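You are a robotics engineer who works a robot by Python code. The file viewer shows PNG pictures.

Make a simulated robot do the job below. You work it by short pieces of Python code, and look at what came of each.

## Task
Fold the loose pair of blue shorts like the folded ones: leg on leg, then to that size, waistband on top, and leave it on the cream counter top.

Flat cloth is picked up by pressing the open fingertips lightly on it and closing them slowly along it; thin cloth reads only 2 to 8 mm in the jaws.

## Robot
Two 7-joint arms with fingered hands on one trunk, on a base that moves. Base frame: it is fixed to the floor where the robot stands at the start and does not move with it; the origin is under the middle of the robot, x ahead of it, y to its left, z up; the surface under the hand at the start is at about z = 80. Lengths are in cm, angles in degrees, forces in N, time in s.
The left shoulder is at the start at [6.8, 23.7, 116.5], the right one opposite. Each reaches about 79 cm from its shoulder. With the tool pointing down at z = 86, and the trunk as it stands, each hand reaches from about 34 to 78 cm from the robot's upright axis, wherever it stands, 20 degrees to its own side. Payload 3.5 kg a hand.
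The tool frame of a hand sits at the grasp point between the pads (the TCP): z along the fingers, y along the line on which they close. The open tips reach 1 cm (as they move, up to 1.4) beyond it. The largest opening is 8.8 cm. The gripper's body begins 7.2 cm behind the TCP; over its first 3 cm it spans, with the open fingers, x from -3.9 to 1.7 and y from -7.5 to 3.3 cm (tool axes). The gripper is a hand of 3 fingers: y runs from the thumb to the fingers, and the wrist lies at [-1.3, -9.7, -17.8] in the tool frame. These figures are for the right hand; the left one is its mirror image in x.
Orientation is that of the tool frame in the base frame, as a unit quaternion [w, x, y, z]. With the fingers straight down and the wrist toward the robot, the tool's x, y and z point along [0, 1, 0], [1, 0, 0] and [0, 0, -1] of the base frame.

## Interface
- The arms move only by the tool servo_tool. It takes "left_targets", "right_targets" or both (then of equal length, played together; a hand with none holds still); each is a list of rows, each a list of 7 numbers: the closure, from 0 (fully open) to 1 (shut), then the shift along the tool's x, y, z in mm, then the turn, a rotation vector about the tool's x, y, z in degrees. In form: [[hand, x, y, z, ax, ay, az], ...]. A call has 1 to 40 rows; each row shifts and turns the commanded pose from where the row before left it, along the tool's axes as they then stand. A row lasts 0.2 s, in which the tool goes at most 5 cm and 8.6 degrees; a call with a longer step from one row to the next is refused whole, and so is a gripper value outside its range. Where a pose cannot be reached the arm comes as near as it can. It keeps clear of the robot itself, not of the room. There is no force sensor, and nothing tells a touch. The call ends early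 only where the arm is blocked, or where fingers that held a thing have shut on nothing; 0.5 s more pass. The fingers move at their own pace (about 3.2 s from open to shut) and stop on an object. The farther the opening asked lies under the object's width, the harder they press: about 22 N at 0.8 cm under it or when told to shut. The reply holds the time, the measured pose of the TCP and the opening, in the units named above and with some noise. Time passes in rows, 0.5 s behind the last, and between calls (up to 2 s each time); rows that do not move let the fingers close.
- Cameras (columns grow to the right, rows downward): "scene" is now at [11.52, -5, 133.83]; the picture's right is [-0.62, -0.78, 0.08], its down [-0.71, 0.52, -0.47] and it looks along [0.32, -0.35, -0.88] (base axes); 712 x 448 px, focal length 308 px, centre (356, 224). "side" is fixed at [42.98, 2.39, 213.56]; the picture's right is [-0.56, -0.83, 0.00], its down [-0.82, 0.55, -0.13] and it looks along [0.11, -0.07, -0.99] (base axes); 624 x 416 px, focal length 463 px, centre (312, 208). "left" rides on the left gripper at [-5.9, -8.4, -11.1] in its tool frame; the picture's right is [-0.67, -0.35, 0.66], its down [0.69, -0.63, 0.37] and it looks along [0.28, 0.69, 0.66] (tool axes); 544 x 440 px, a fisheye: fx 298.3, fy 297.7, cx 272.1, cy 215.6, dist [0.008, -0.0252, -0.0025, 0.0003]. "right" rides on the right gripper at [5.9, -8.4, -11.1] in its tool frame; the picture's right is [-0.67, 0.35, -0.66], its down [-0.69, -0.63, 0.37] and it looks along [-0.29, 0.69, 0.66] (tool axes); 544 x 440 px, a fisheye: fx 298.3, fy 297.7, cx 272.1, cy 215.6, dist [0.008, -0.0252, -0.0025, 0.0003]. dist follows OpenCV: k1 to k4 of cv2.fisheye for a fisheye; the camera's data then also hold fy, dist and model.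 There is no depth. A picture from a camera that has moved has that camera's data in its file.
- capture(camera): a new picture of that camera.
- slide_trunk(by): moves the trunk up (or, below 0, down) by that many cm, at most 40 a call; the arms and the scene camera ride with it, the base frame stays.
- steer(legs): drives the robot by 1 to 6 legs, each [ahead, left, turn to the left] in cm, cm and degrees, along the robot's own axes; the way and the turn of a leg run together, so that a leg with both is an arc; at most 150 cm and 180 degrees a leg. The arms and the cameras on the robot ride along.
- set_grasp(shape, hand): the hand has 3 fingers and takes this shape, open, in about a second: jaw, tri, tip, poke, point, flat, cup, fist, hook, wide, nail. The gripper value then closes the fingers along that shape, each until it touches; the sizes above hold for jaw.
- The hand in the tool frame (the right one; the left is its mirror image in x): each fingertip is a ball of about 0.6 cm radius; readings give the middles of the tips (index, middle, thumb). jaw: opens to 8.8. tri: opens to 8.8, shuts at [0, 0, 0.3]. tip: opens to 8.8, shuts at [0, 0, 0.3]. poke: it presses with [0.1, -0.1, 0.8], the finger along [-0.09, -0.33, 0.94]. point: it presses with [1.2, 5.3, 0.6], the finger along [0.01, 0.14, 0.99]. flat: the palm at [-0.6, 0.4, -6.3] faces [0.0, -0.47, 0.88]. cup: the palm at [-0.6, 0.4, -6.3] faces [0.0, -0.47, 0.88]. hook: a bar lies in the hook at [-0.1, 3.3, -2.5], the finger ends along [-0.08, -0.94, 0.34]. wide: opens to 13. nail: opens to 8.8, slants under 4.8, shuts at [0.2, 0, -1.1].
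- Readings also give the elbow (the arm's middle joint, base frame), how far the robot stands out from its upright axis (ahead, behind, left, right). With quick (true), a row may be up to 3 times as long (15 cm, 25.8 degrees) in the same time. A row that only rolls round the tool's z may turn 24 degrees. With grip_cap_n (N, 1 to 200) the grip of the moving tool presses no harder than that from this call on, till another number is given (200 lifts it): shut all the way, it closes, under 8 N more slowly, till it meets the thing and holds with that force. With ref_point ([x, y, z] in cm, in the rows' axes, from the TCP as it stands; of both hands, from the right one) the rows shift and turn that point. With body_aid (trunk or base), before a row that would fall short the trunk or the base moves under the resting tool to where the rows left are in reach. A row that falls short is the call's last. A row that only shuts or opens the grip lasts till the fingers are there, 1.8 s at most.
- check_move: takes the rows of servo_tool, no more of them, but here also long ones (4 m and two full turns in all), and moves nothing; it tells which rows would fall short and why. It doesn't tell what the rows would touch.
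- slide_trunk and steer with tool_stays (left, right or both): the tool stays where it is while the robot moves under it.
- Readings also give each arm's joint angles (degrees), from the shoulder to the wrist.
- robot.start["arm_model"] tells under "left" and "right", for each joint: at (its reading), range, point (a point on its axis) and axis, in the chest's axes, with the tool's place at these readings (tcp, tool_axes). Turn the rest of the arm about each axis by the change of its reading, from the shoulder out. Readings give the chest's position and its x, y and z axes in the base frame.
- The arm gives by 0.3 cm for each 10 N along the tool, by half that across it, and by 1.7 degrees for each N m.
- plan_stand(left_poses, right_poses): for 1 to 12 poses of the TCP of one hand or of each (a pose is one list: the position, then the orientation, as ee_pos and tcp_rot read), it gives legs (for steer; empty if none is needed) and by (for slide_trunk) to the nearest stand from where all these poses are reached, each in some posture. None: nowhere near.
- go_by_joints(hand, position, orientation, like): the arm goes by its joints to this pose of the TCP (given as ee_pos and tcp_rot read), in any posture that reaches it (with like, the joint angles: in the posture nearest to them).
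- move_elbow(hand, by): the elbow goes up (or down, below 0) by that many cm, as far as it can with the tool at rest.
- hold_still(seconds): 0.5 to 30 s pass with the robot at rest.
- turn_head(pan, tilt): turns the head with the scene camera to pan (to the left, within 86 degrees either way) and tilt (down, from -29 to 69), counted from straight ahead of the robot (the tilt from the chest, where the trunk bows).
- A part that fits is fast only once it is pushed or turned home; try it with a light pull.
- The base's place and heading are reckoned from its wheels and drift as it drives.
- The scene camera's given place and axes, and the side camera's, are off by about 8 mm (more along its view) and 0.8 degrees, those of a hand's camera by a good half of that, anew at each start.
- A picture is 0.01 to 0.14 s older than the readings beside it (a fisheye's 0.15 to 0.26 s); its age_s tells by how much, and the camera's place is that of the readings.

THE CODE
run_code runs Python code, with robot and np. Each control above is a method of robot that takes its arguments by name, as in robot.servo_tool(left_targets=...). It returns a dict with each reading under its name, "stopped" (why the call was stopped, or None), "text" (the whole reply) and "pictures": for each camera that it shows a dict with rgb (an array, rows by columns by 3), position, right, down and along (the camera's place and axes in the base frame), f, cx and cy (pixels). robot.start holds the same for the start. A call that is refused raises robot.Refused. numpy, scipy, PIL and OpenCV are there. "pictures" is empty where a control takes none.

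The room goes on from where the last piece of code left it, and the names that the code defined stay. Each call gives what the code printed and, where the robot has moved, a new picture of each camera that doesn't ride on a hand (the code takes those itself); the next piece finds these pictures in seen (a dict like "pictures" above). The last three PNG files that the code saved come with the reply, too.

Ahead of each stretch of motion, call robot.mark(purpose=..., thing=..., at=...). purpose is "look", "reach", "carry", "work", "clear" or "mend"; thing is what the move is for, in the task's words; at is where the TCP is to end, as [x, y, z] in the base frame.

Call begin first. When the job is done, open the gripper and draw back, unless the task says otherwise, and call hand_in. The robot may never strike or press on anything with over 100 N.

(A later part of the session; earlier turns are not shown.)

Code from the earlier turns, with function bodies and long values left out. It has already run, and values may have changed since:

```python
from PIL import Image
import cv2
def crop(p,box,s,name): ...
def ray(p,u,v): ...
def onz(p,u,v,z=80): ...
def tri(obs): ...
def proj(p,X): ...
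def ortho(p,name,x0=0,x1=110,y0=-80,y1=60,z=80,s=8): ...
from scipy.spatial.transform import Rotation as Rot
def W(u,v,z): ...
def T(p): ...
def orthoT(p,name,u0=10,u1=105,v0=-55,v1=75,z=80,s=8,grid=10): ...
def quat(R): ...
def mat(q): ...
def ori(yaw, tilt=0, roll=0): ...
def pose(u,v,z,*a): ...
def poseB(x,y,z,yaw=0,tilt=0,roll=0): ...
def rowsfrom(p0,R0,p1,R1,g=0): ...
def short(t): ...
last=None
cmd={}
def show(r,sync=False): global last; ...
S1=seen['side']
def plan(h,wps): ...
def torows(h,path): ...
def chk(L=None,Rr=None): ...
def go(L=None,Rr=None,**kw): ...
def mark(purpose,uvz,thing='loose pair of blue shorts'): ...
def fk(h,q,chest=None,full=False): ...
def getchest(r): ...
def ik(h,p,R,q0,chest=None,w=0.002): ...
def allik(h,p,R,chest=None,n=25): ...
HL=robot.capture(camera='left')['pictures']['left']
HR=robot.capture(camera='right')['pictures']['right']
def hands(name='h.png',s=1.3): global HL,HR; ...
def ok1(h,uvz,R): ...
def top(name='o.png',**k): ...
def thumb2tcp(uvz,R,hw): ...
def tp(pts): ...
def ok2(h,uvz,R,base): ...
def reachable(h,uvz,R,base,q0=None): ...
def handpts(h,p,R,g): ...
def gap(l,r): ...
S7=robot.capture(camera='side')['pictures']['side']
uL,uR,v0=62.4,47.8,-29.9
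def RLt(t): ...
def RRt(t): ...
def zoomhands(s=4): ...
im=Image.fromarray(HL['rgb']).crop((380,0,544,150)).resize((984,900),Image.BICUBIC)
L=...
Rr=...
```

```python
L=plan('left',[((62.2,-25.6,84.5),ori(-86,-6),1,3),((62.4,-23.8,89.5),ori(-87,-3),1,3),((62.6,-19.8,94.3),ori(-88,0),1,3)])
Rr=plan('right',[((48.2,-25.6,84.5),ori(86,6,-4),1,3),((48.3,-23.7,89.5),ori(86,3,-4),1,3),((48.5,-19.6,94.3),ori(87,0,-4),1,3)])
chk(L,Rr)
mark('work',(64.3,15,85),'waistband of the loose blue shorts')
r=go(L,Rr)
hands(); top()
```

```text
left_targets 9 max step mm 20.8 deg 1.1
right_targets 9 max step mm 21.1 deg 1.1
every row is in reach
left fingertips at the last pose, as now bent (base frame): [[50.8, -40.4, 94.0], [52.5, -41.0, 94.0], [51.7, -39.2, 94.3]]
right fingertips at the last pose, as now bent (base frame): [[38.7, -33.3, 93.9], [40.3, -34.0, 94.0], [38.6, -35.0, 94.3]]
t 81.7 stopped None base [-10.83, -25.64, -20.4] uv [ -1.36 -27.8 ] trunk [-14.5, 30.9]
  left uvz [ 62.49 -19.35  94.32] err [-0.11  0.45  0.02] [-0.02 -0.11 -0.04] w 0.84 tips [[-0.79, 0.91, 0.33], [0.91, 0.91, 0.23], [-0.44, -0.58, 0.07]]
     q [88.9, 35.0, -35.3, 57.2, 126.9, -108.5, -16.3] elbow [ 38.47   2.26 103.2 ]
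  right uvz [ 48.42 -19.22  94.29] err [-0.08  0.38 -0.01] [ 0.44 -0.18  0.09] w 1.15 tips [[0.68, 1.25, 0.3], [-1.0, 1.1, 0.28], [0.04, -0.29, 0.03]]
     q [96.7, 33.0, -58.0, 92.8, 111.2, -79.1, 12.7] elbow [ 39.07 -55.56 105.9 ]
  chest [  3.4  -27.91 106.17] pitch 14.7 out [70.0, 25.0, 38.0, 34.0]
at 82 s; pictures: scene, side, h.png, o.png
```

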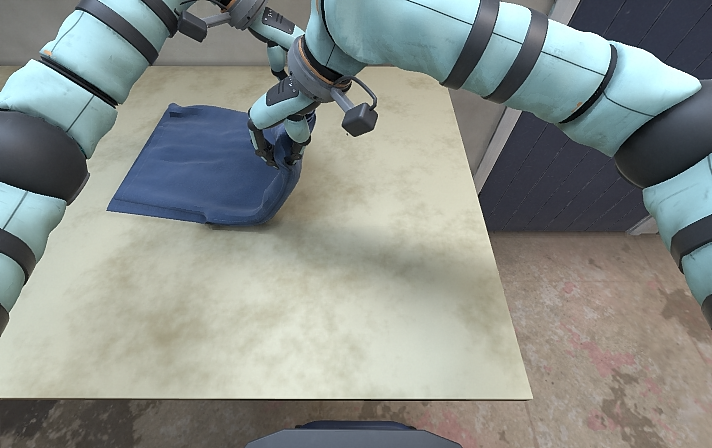

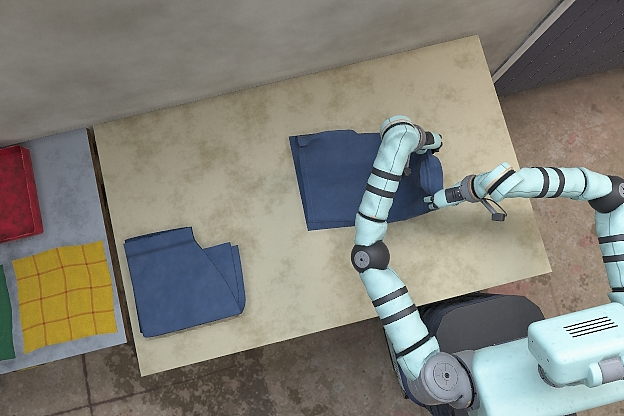

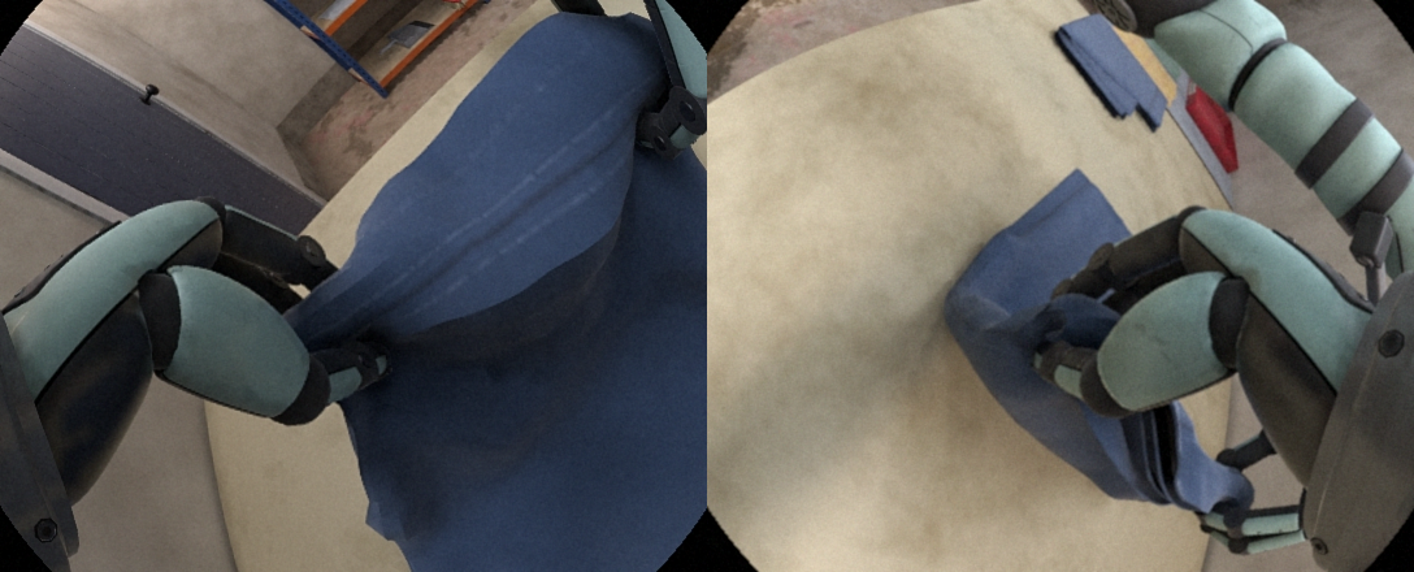

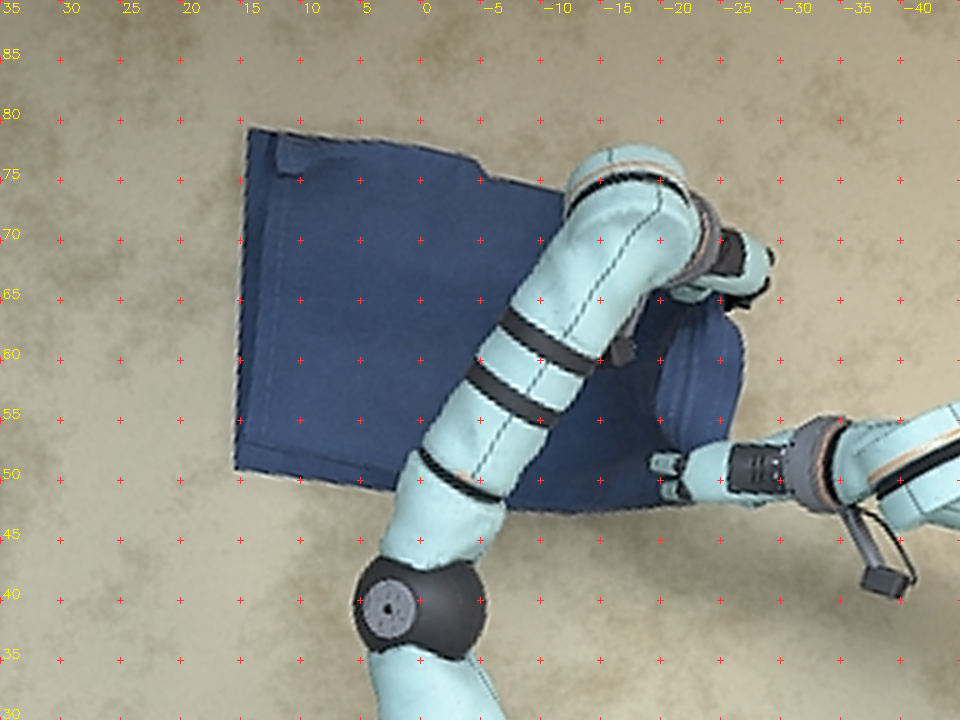

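```python
def steer_ride(legs):
    b0=np.array(last['robot x, y, heading']); m={h:(np.array(last[h+'_ee_pos']),mat(last[h+'_tcp_rot'])) for h in cmd}
    r=robot.steer(legs=legs); b1=np.array(r['robot x, y, heading'])
    Rz=Rot.from_euler('z',b1[2]-b0[2],degrees=True).as_matrix()
    for h in cmd:
        cmd[h]=[Rz@(m[h][0]-[b0[0],b0[1],0])+[b1[0],b1[1],0],Rz@m[h][1],cmd[h][2]]
    show(r); return r
r=steer_ride([[0,27,0]])
hands(); top(v0=-25,v1=55)
```

```text
t 84.1 stopped None base [-1.4, 0.26, -20.2] uv [-1.4  -0.24] trunk [-14.5, 30.9]
  left uvz [62.71  8.46 94.29] err [ 0.3   0.03 -0.03] [-0.11  0.02  0.33] w 0.84 tips [[-0.79, 0.91, 0.33], [0.93, 0.86, 0.23], [-0.44, -0.58, 0.07]]
     q [88.9, 35.0, -35.2, 57.2, 126.9, -108.4, -16.3] elbow [ 38.68  29.91 103.2 ]
  right uvz [48.66  8.6  94.27] err [ 0.31  0.08 -0.02] [0.01 0.   0.2 ] w 1.15 tips [[0.68, 1.25, 0.3], [-1.0, 1.1, 0.28], [0.04, -0.29, 0.03]]
     q [96.7, 33.0, -58.0, 92.8, 111.2, -79.1, 12.7] elbow [ 39.25 -27.81 105.9 ]
  chest [  3.61  -0.06 106.17] pitch 14.7 out [70.0, 25.0, 38.0, 34.0]
at 84 s; pictures: scene, side, h.png, o.png
```

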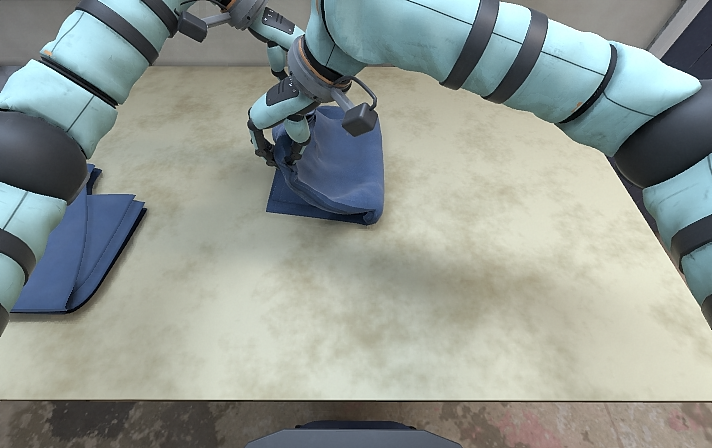

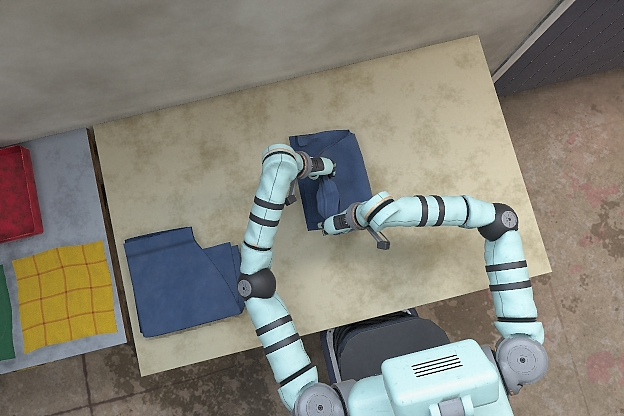

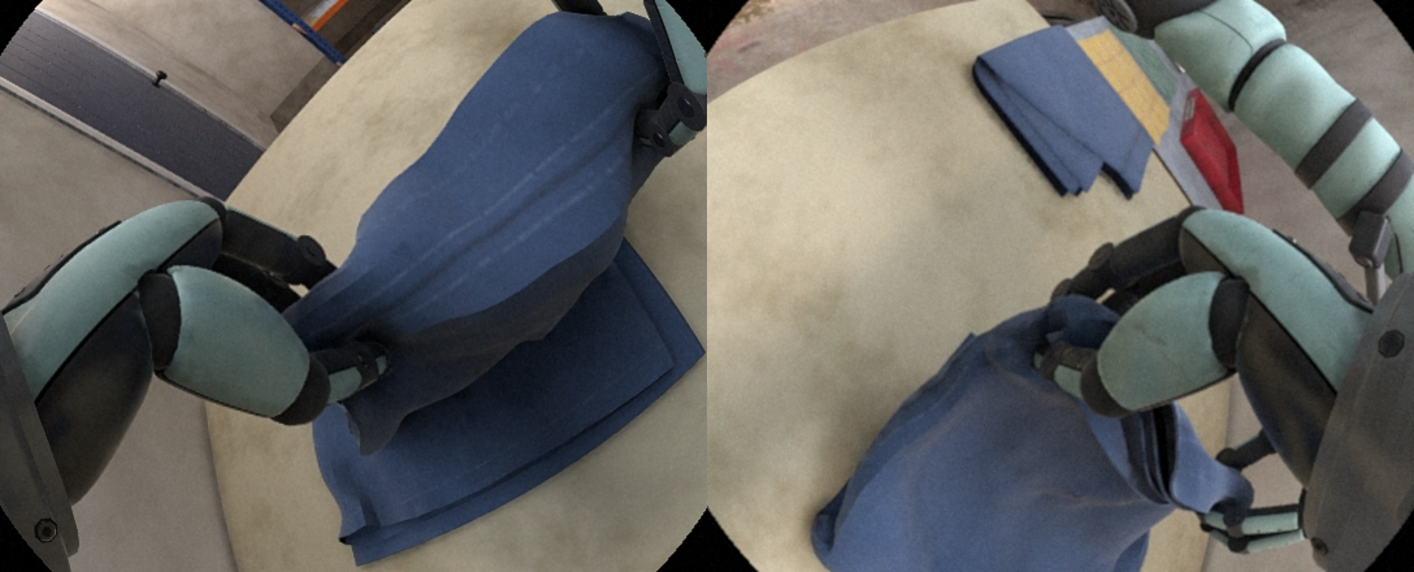

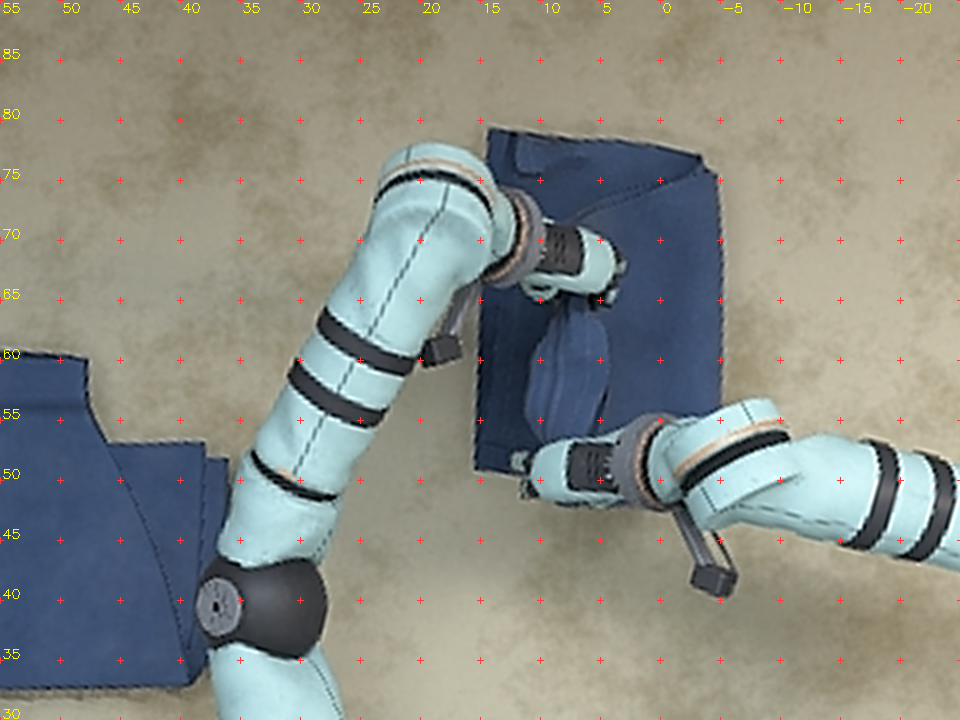

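```python
S8=robot.capture(camera='side')['pictures']['side'];C8=robot.capture(camera='scene')['pictures']['scene']
ims=[orthoT(p,None,u0=42,u1=84,v0=-10,v1=20,z=80.5,s=15,grid=5) for p in (S8,C8,HL)]
Image.fromarray(np.hstack(ims)).save('o.png')
print(T(onz(HL,357/1.3,565/1.3,80.6)),T(onz(HL,705/1.3,352/1.3,80.6)))
L=plan('left',[((63.3,11.8,91.5),ori(-89,14),1,3),((63.9,14.3,88),ori(-90,28),1,3),((64.2,15.7,85),ori(-91,38),1,3)])
Rr=plan('right',[((49.3,12,91.5),ori(87,-12,-3),1,3),((49.9,14.7,88),ori(88,-23,-2),1,3),((50.2,16.2,85),ori(88,-32,-2),1,3)])
print(min(gap(l,r) for l,r in zip(L,Rr)))
chk(L,Rr)
for v,t in ((20,20),(23,10),(25,0)):
    print(v,ok1('left',(63,v,84),ori(-88,t)),ok1('right',(51,v,84),ori(88,-t)),ok1('right',(51,v,84),ori(88,20)))
```

```text
[78.98 14.38 80.6 ] [50.19 15.47 80.6 ]
5.937952390789111
left_targets 9 max step mm 14.9 deg 4.7
right_targets 9 max step mm 15.2 deg 3.9
left hand would fall short: row 9 (row 9: the arm is stretched; short by 0.3 cm and 1.0 degrees; the last pose is in reach with the trunk moved by -10.0 cm; with body_aid the robot looks for a place from which the rows are in reach)
right hand would fall short: row 9 (row 9: the arm would meet the robot's body; short by 0.8 cm and 2.0 degrees; no clear posture reaches the last pose from here; it does with the base 10.0 cm ahead and 0.0 to the left; it does with the tool turned by [14.0, -5.0, 0.0] degrees about the base axes; with body_aid the robot looks for a place from which the rows are in reach)
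left fingertips at the last pose, as now bent (base frame): [[64.7, -8.1, 85.3], [66.5, -8.8, 85.3], [65.7, -7.0, 84.5]]
right fingertips at the last pose, as now bent (base frame): [[52.7, -1.1, 84.1], [54.3, -1.8, 84.2], [52.8, -2.4, 85.2]]
20 ok no ok
23 ok no ok
25 ok ok ok
at 84 s; pictures: scene, side, o.png
```

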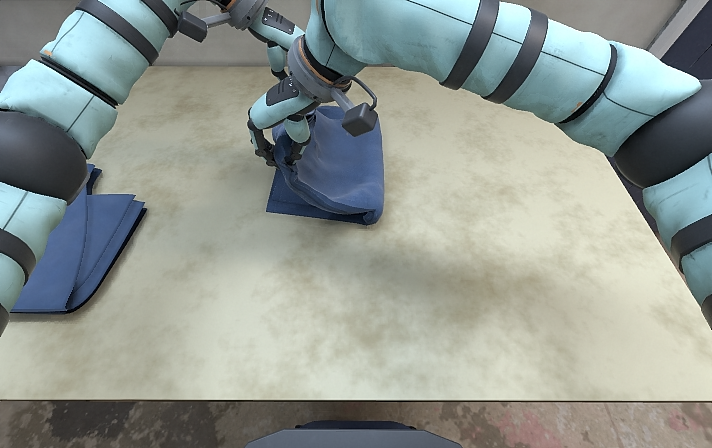

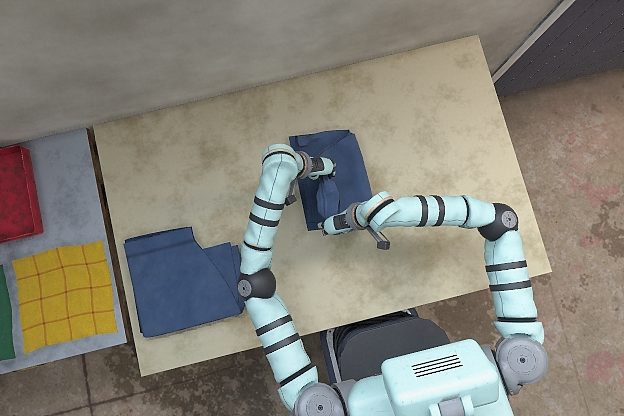

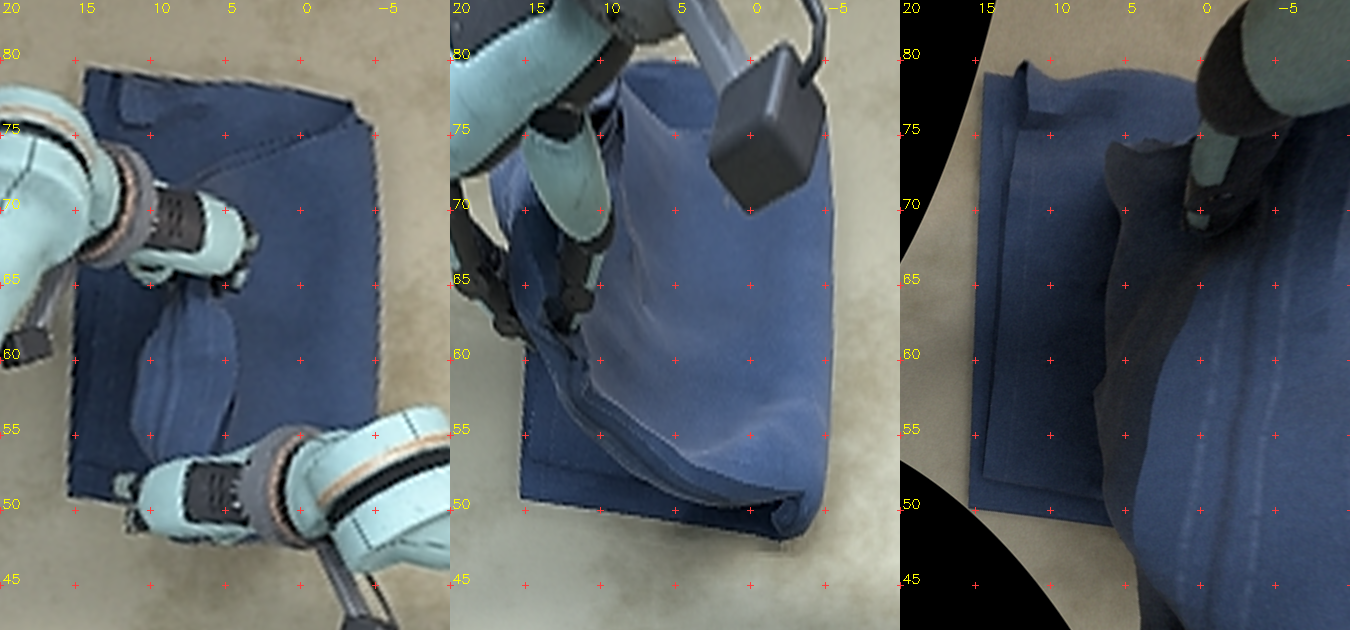

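```python
L=plan('left',[((63.2,11.8,91.5),ori(-89,12),1,3),((63.7,14.4,88),ori(-89,24),1,3),((64.0,15.8,84.6),ori(-89,33),1,3)])
Rr=plan('right',[((49.2,12,91.5),ori(87,-8,-3),1,3),((49.7,14.7,88),ori(86,-15,-3),1,3),((50.0,16.2,84.6),ori(85,-20,-3),1,3)])
kw=dict(left_targets=torows('left',L),right_targets=torows('right',Rr))
t=robot.check_move(**kw)['text']; print(t)
if 'every row' in t:
    r=go(L,Rr)
    hands(); top(v0=-25,v1=55)
```

```text
every row is in reach
left fingertips at the last pose, as now bent (base frame): [[64.6, -8.0, 84.8], [66.4, -8.6, 84.8], [65.5, -6.8, 84.2]]
right fingertips at the last pose, as now bent (base frame): [[52.7, -0.9, 83.9], [54.2, -1.6, 84.0], [52.6, -2.3, 84.7]]
t 87.1 stopped None base [-1.4, 0.25, -20.2] uv [-1.4  -0.25] trunk [-14.5, 30.9]
  left uvz [64.28 15.71 84.53] err [ 0.28 -0.09 -0.07] [-0.16 -0.36  0.13] w 0.7 tips [[-0.52, 0.95, 0.35], [1.01, 1.01, 0.46], [0.03, -0.43, 0.05]]
     q [73.1, 32.5, -14.8, 34.3, 142.3, -109.0, -52.3] elbow [36.21 31.99 95.7 ]
  right uvz [50.34 16.2  84.62] err [ 0.34 -0.    0.02] [0.02 0.12 0.4 ] w 0.77 tips [[0.21, 1.05, 0.3], [-0.88, 1.03, 0.32], [-0.12, -0.26, 0.09]]
     q [103.7, 5.6, -69.7, 55.6, 111.1, -87.5, 9.7] elbow [ 37.64 -12.95 104.9 ]
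  chest [  3.59  -0.06 106.17] pitch 14.7 out [72.0, 25.0, 40.0, 31.0]
at 87 s; pictures: scene, side, h.png, o.png
```

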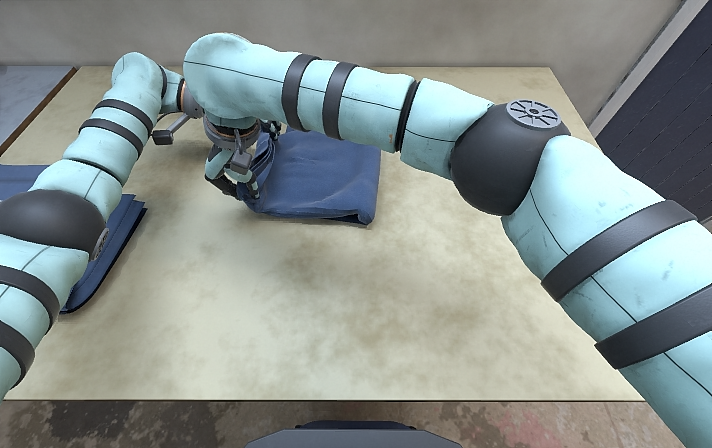

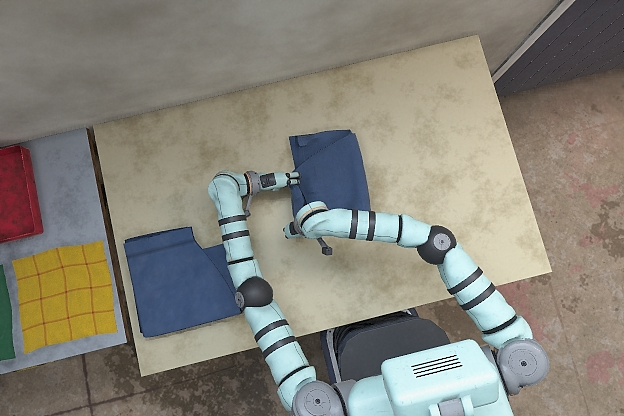

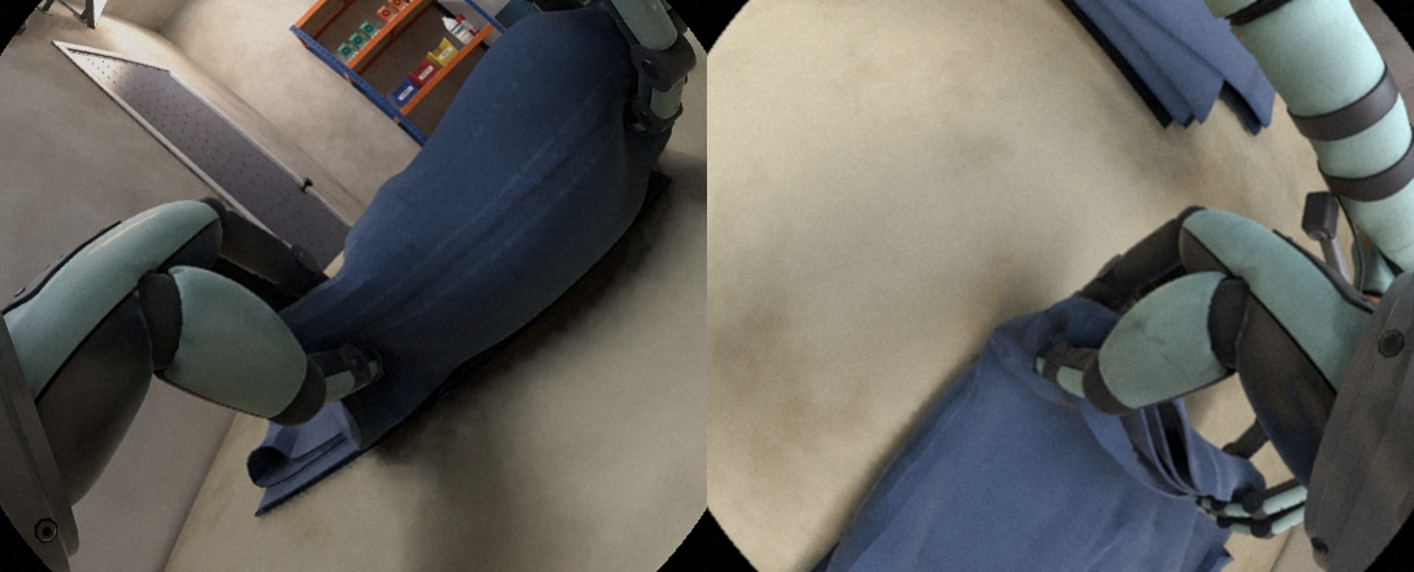

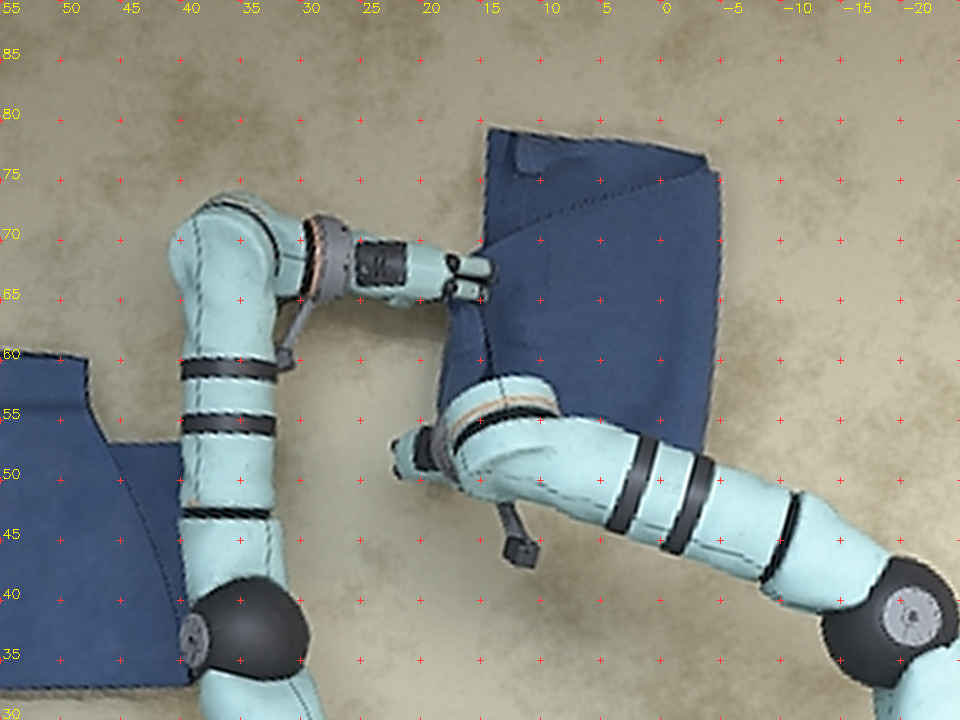

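```python
L=plan('left',[((64,16.0,84.3),ori(-89,28),0.75,4),((63.8,17.6,84.3),ori(-89,10),0.2,9),((63.8,18.2,84.2),ori(-89,4),0.15,2)])
Rr=plan('right',[((50,16.4,84.3),ori(85,-16,-3),0.75,4),((50.3,18,84.5),ori(85,-2,-3),0.2,9),((50.5,18.6,84.6),ori(85,3,-3),0.15,2)])
chk(L,Rr)
mark('clear',(63.8,18.2,84.2),'waistband of the loose blue shorts')
r=go(L,Rr)
hands(); top(v0=-25,v1=55)
```

```text
left_targets 15 max step mm 3.0 deg 3.0
right_targets 15 max step mm 3.2 deg 2.5
every row is in reach
left fingertips at the last pose, as now bent (base frame): [[65.6, -5.8, 83.9], [67.0, -6.4, 83.8], [66.6, -4.6, 84.1]]
right fingertips at the last pose, as now bent (base frame): [[54.4, 1.1, 84.4], [55.4, 0.6, 84.4], [54.1, -0.3, 84.6]]
t 90.6 stopped None base [-1.4, 0.25, -20.2] uv [-1.4  -0.25] trunk [-14.5, 30.9]
  left uvz [64.01 18.05 84.21] err [ 0.21 -0.15  0.01] [-0.16  0.1   0.49] w 7.42 tips [[-0.6, 4.3, 0.29], [0.86, 4.27, 0.3], [-0.01, -4.42, 0.33]]
     q [76.4, 37.6, -27.4, 48.8, 125.6, -108.2, -37.6] elbow [36.55 33.39 97.9 ]
  right uvz [50.83 18.63 84.61] err [0.33 0.03 0.01] [ 0.11 -0.    0.25] w 7.58 tips [[0.55, 4.41, 0.38], [-0.98, 4.32, 0.36], [0.01, -4.41, 0.3]]
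     q [92.4, 13.0, -62.7, 69.7, 97.9, -65.6, 2.8] elbow [ 38.37 -18.44 100.4 ]
  chest [  3.6   -0.08 106.17] pitch 14.7 out [72.0, 25.0, 41.0, 30.0]
at 91 s; pictures: scene, side, h.png, o.png
```

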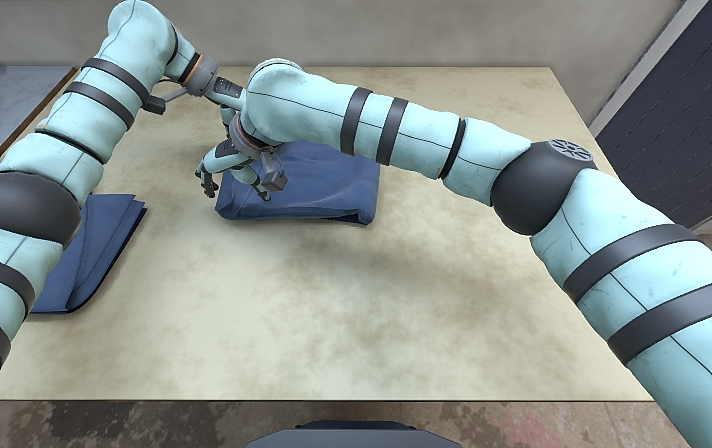

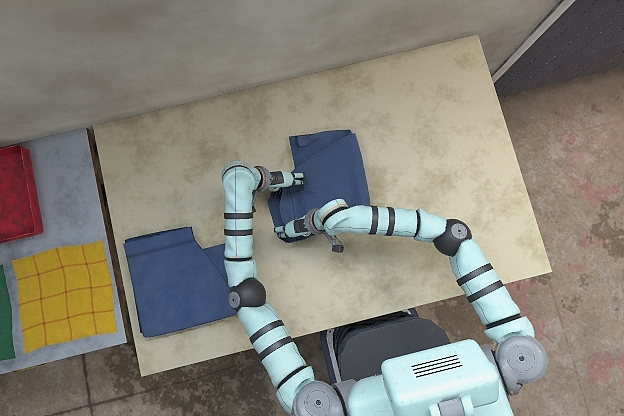

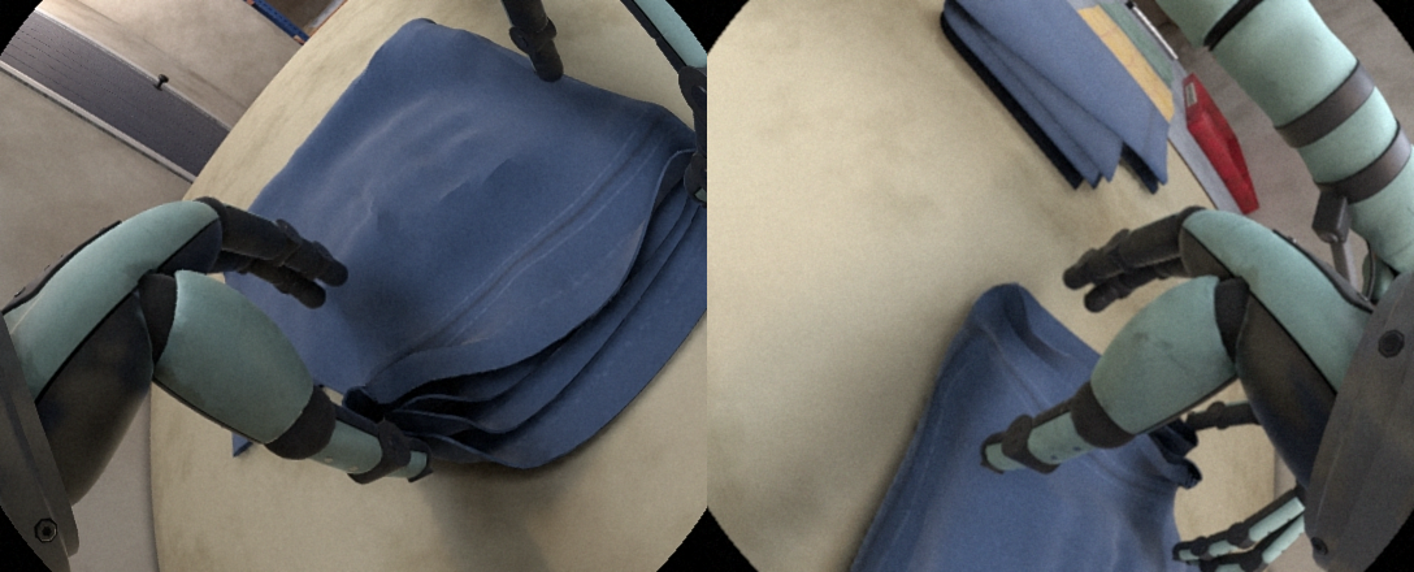

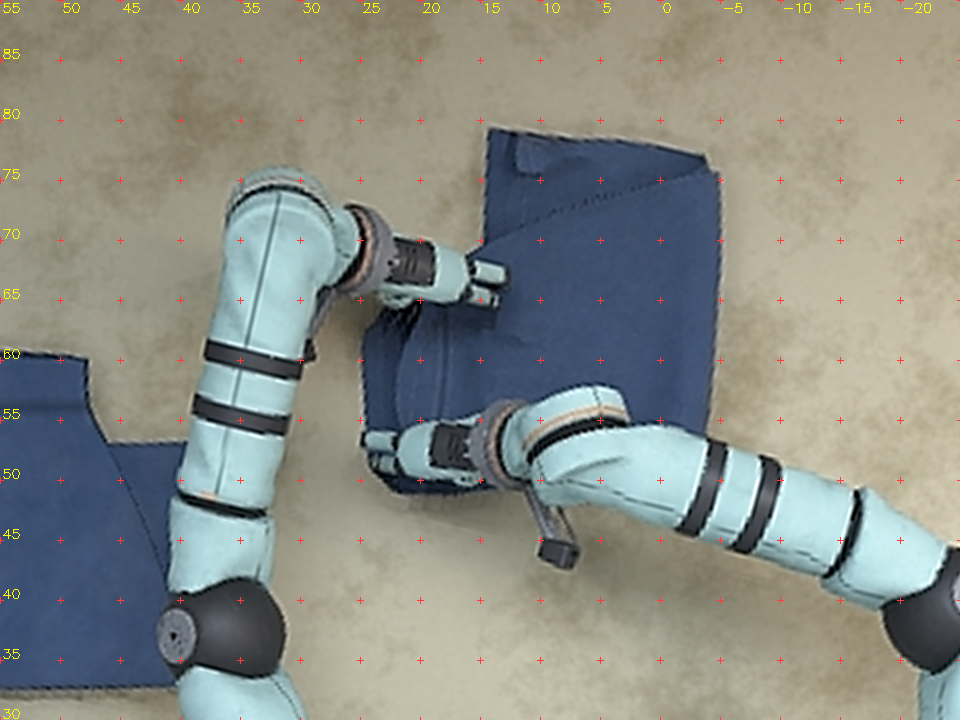

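```python
L=plan('left',[((64,22,84.0),ori(-88,-4),0.15,4),((64.2,27,83.9),ori(-86,-8),0.15,5),((63.5,29,89),ori(-78,-4),0.15,3),((61,30,95),ori(-55,0),0.15,4)])
Rr=plan('right',[((50.3,18.4,90),ori(83,3,-3),0.15,4),((48,8,95),ori(65,3,0),0.1,5),((45,-4,97),ori(45,3),0.05,3),((42,-19,98),ori(22,3),0.0,4)])
print(min(gap(l,r) for l,r in zip(L,Rr)))
kw=dict(left_targets=torows('left',L),right_targets=torows('right',Rr))
chk(L,Rr)
t=robot.check_move(**kw)['text']
if 'every row' in t:
    mark('clear',(61,30,95),'waistband of the loose blue shorts')
    r=go(L,Rr)
    hands(); top(u0=25,u1=85,v0=-15,v1=72,z=82)
    crop(robot.capture(camera='scene')['pictures']['scene'],(190,80,400,240),6,'c.png')
```

```text
5.981733594815374
left_targets 16 max step mm 18.4 deg 5.8
right_targets 16 max step mm 41.8 deg 6.7
every row is in reach
left fingertips at the last pose, as now bent (base frame): [[68.4, 2.6, 94.7], [69.8, 3.0, 94.7], [66.8, 11.2, 94.7]]
right fingertips at the last pose, as now bent (base frame): [[37.5, -31.6, 97.8], [37.5, -33.2, 97.8], [28.8, -32.5, 97.4]]
t 95.0 stopped None base [-1.4, 0.25, -20.2] uv [-1.4  -0.25] trunk [-14.5, 30.9]
  left uvz [61.3  29.87 95.05] err [ 0.3  -0.13  0.05] [-0.01  0.11  0.31] w 7.44 tips [[-0.6, 4.3, 0.29], [0.85, 4.46, 0.26], [-0.01, -4.42, 0.33]]
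     q [71.5, 63.8, -26.8, 75.2, 124.1, -98.7, -2.8] elbow [ 30.37  44.76 102.7 ]
  right uvz [ 42.21 -18.98  98.01] err [0.21 0.02 0.01] [-0.08 -0.05  0.03] w 8.28 tips [[0.5, 4.9, 0.23], [-0.8, 4.99, 0.44], [0.06, -5.01, 0.06]]
     q [94.5, 93.8, -58.8, 142.0, 100.2, -76.4, 79.0] elbow [ 20.8  -50.42 114.8 ]
  chest [  3.5   -0.19 106.16] pitch 14.7 out [68.0, 25.0, 52.0, 57.0]
at 95 s; pictures: scene, side, h.png, o.png, c.png
```

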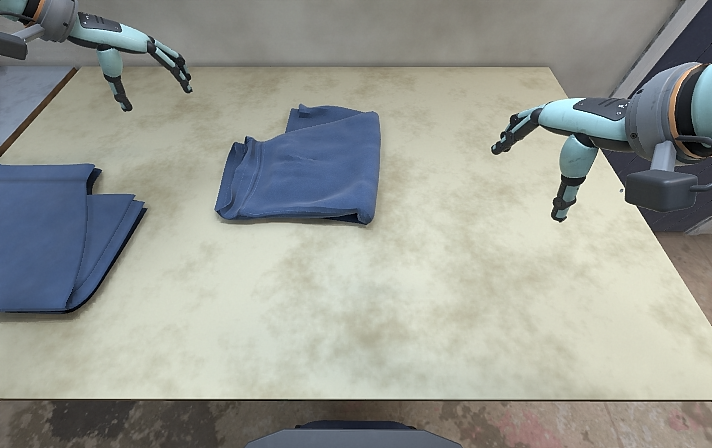

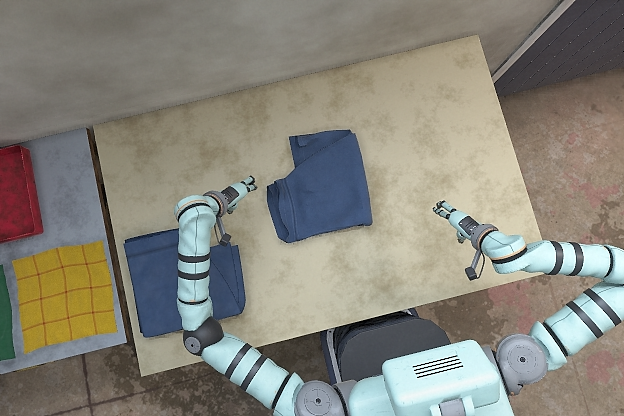

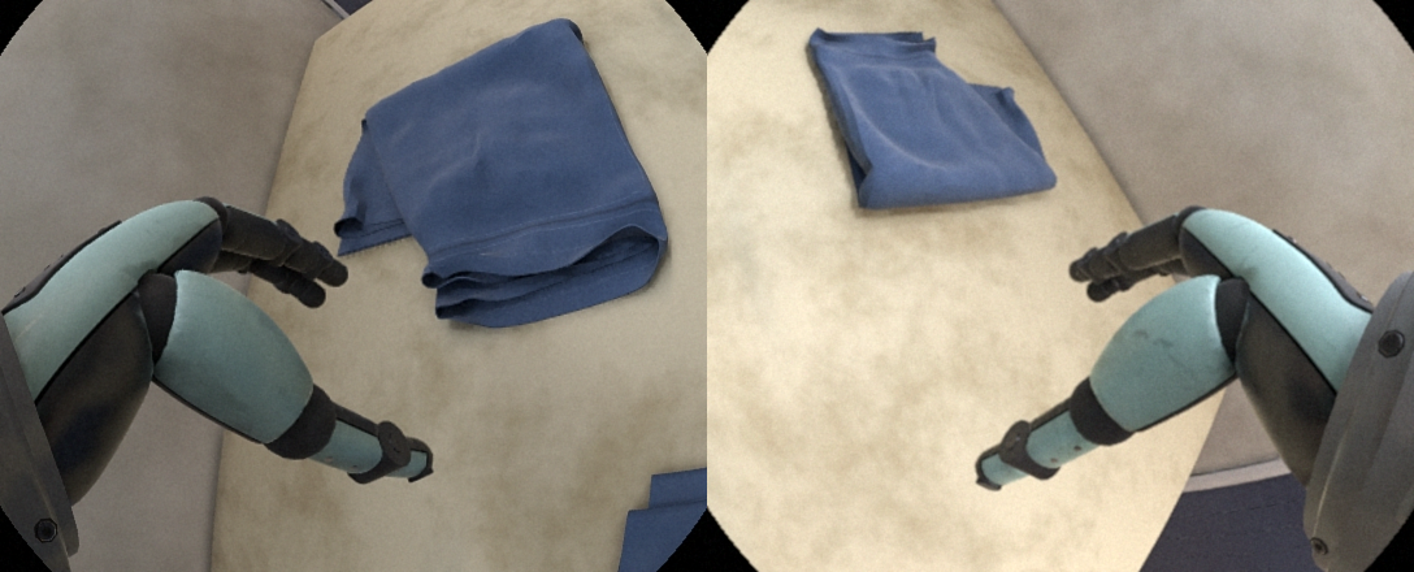

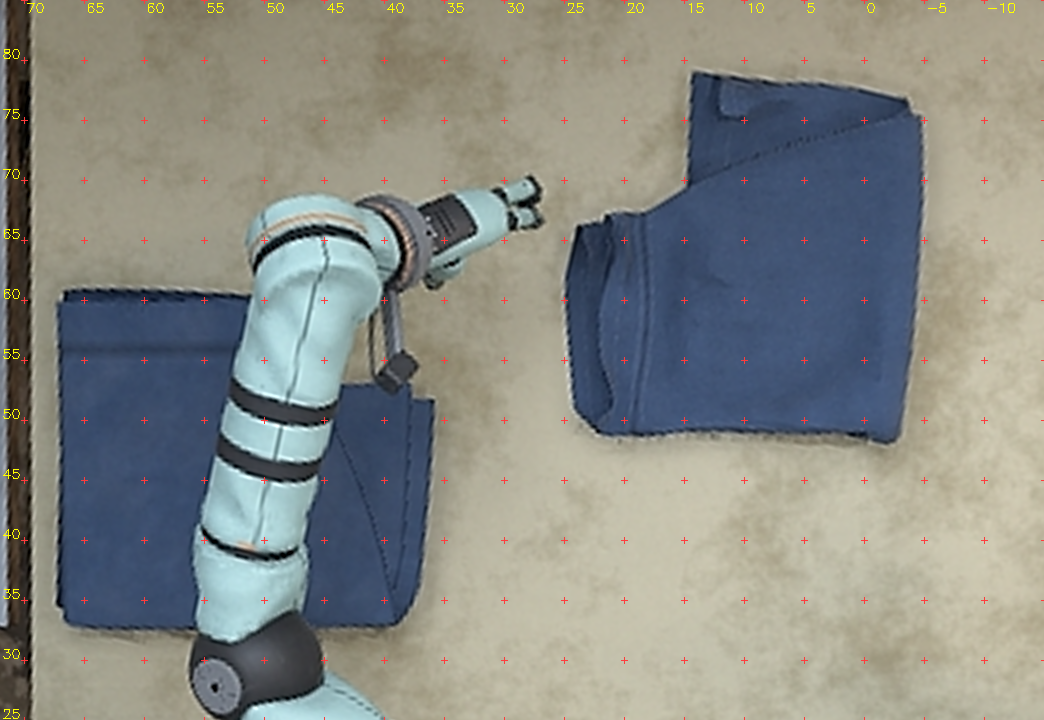

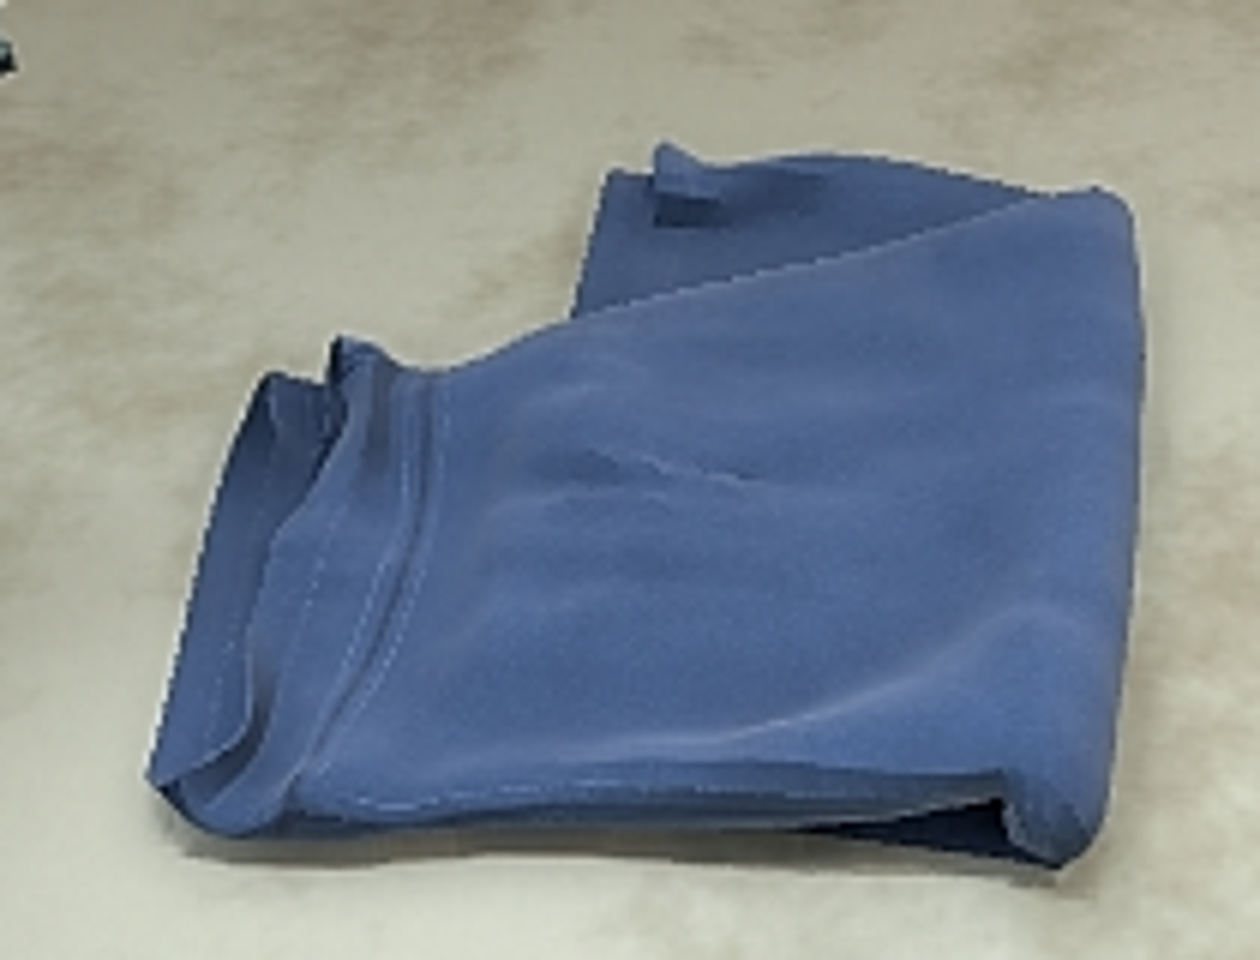

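```python
S9=robot.capture(camera='side')['pictures']['side'];C9=robot.capture(camera='scene')['pictures']['scene']
hands()
def size(p,u0,u1,v0,v1):
    s=20; im=orthoT(p,None,u0=u0,u1=u1,v0=v0,v1=v1,z=81.5,s=s,grid=1000).astype(int)
    m=((im[...,2]-im[...,0])>8).astype(np.uint8)
    m=cv2.morphologyEx(m,cv2.MORPH_CLOSE,np.ones((9,9),np.uint8))
    c=max(cv2.findContours(m,cv2.RETR_EXTERNAL,cv2.CHAIN_APPROX_NONE)[0],key=cv2.contourArea)
    (cx,cy),(w,h),a=cv2.minAreaRect(c)
    print('centre',round(u1-cy/s,1),round(v1-cx/s,1),'rect',round(w/s,1),round(h/s,1),'ang',round(a,1),'area',round(cv2.contourArea(c)/s/s))
    return im.astype(np.uint8)
a=size(S9,42,84,-10,29); b=size(S1,26,68,30,69); size(S7,26,68,30,69)
Image.fromarray(np.hstack([a,np.rot90(b[:, :][30:810],1)[:780].repeat(1,0) if False else b])).save('o.png')
im=Image.fromarray(HL['rgb']).crop((240,0,530,270)).resize((1160,1080),Image.BICUBIC)
Image.fromarray(np.clip(np.array(im)*1.4,0,255).astype(np.uint8)).save('a.png')
im=Image.fromarray(HR['rgb']).crop((60,5,290,175)).resize((1150,850),Image.BICUBIC)
im.save('b.png')
# heights
cs=lambda x,y:(190+x/6-.5,80+y/6-.5)
print('top waist far corner',[ (T(x),np.round(e,2)) for x,e in [tri([(C9,*cs(340,340)),(HL,424/1.3,275/1.3),(HR,(936-707)/1.3,39/1.3)])]])
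print('low waist far corner',[ (T(x),np.round(e,2)) for x,e in [tri([(C9,*cs(270,373)),(HL,436/1.3,310/1.3),(HR,(922-707)/1.3,33/1.3)])]])
print('hem bump',[ (T(x),np.round(e,2)) for x,e in [tri([(C9,*cs(663,145)),(HL,335/1.3,225/1.3),(HR,(1012-707)/1.3,88/1.3)])]])
```

```text
centre 63.4 10.1 rect 29.5 30.9 ang 4.1 area 736
centre 46.8 51.7 rect 28.5 31.6 ang 90.0 area 778
centre 46.8 51.7 rect 28.5 31.6 ang 90.0 area 777
top waist far corner [(array([66.43, 20.47, 83.29]), array([0.34, 0.25, 0.33]))]
low waist far corner [(array([65.93, 23.06, 82.25]), array([0.29, 0.24, 0.23]))]
hem bump [(array([77.54, 11.67, 82.68]), array([0.07, 0.1 , 0.12]))]
at 95 s; pictures: o.png, a.png, b.png
```

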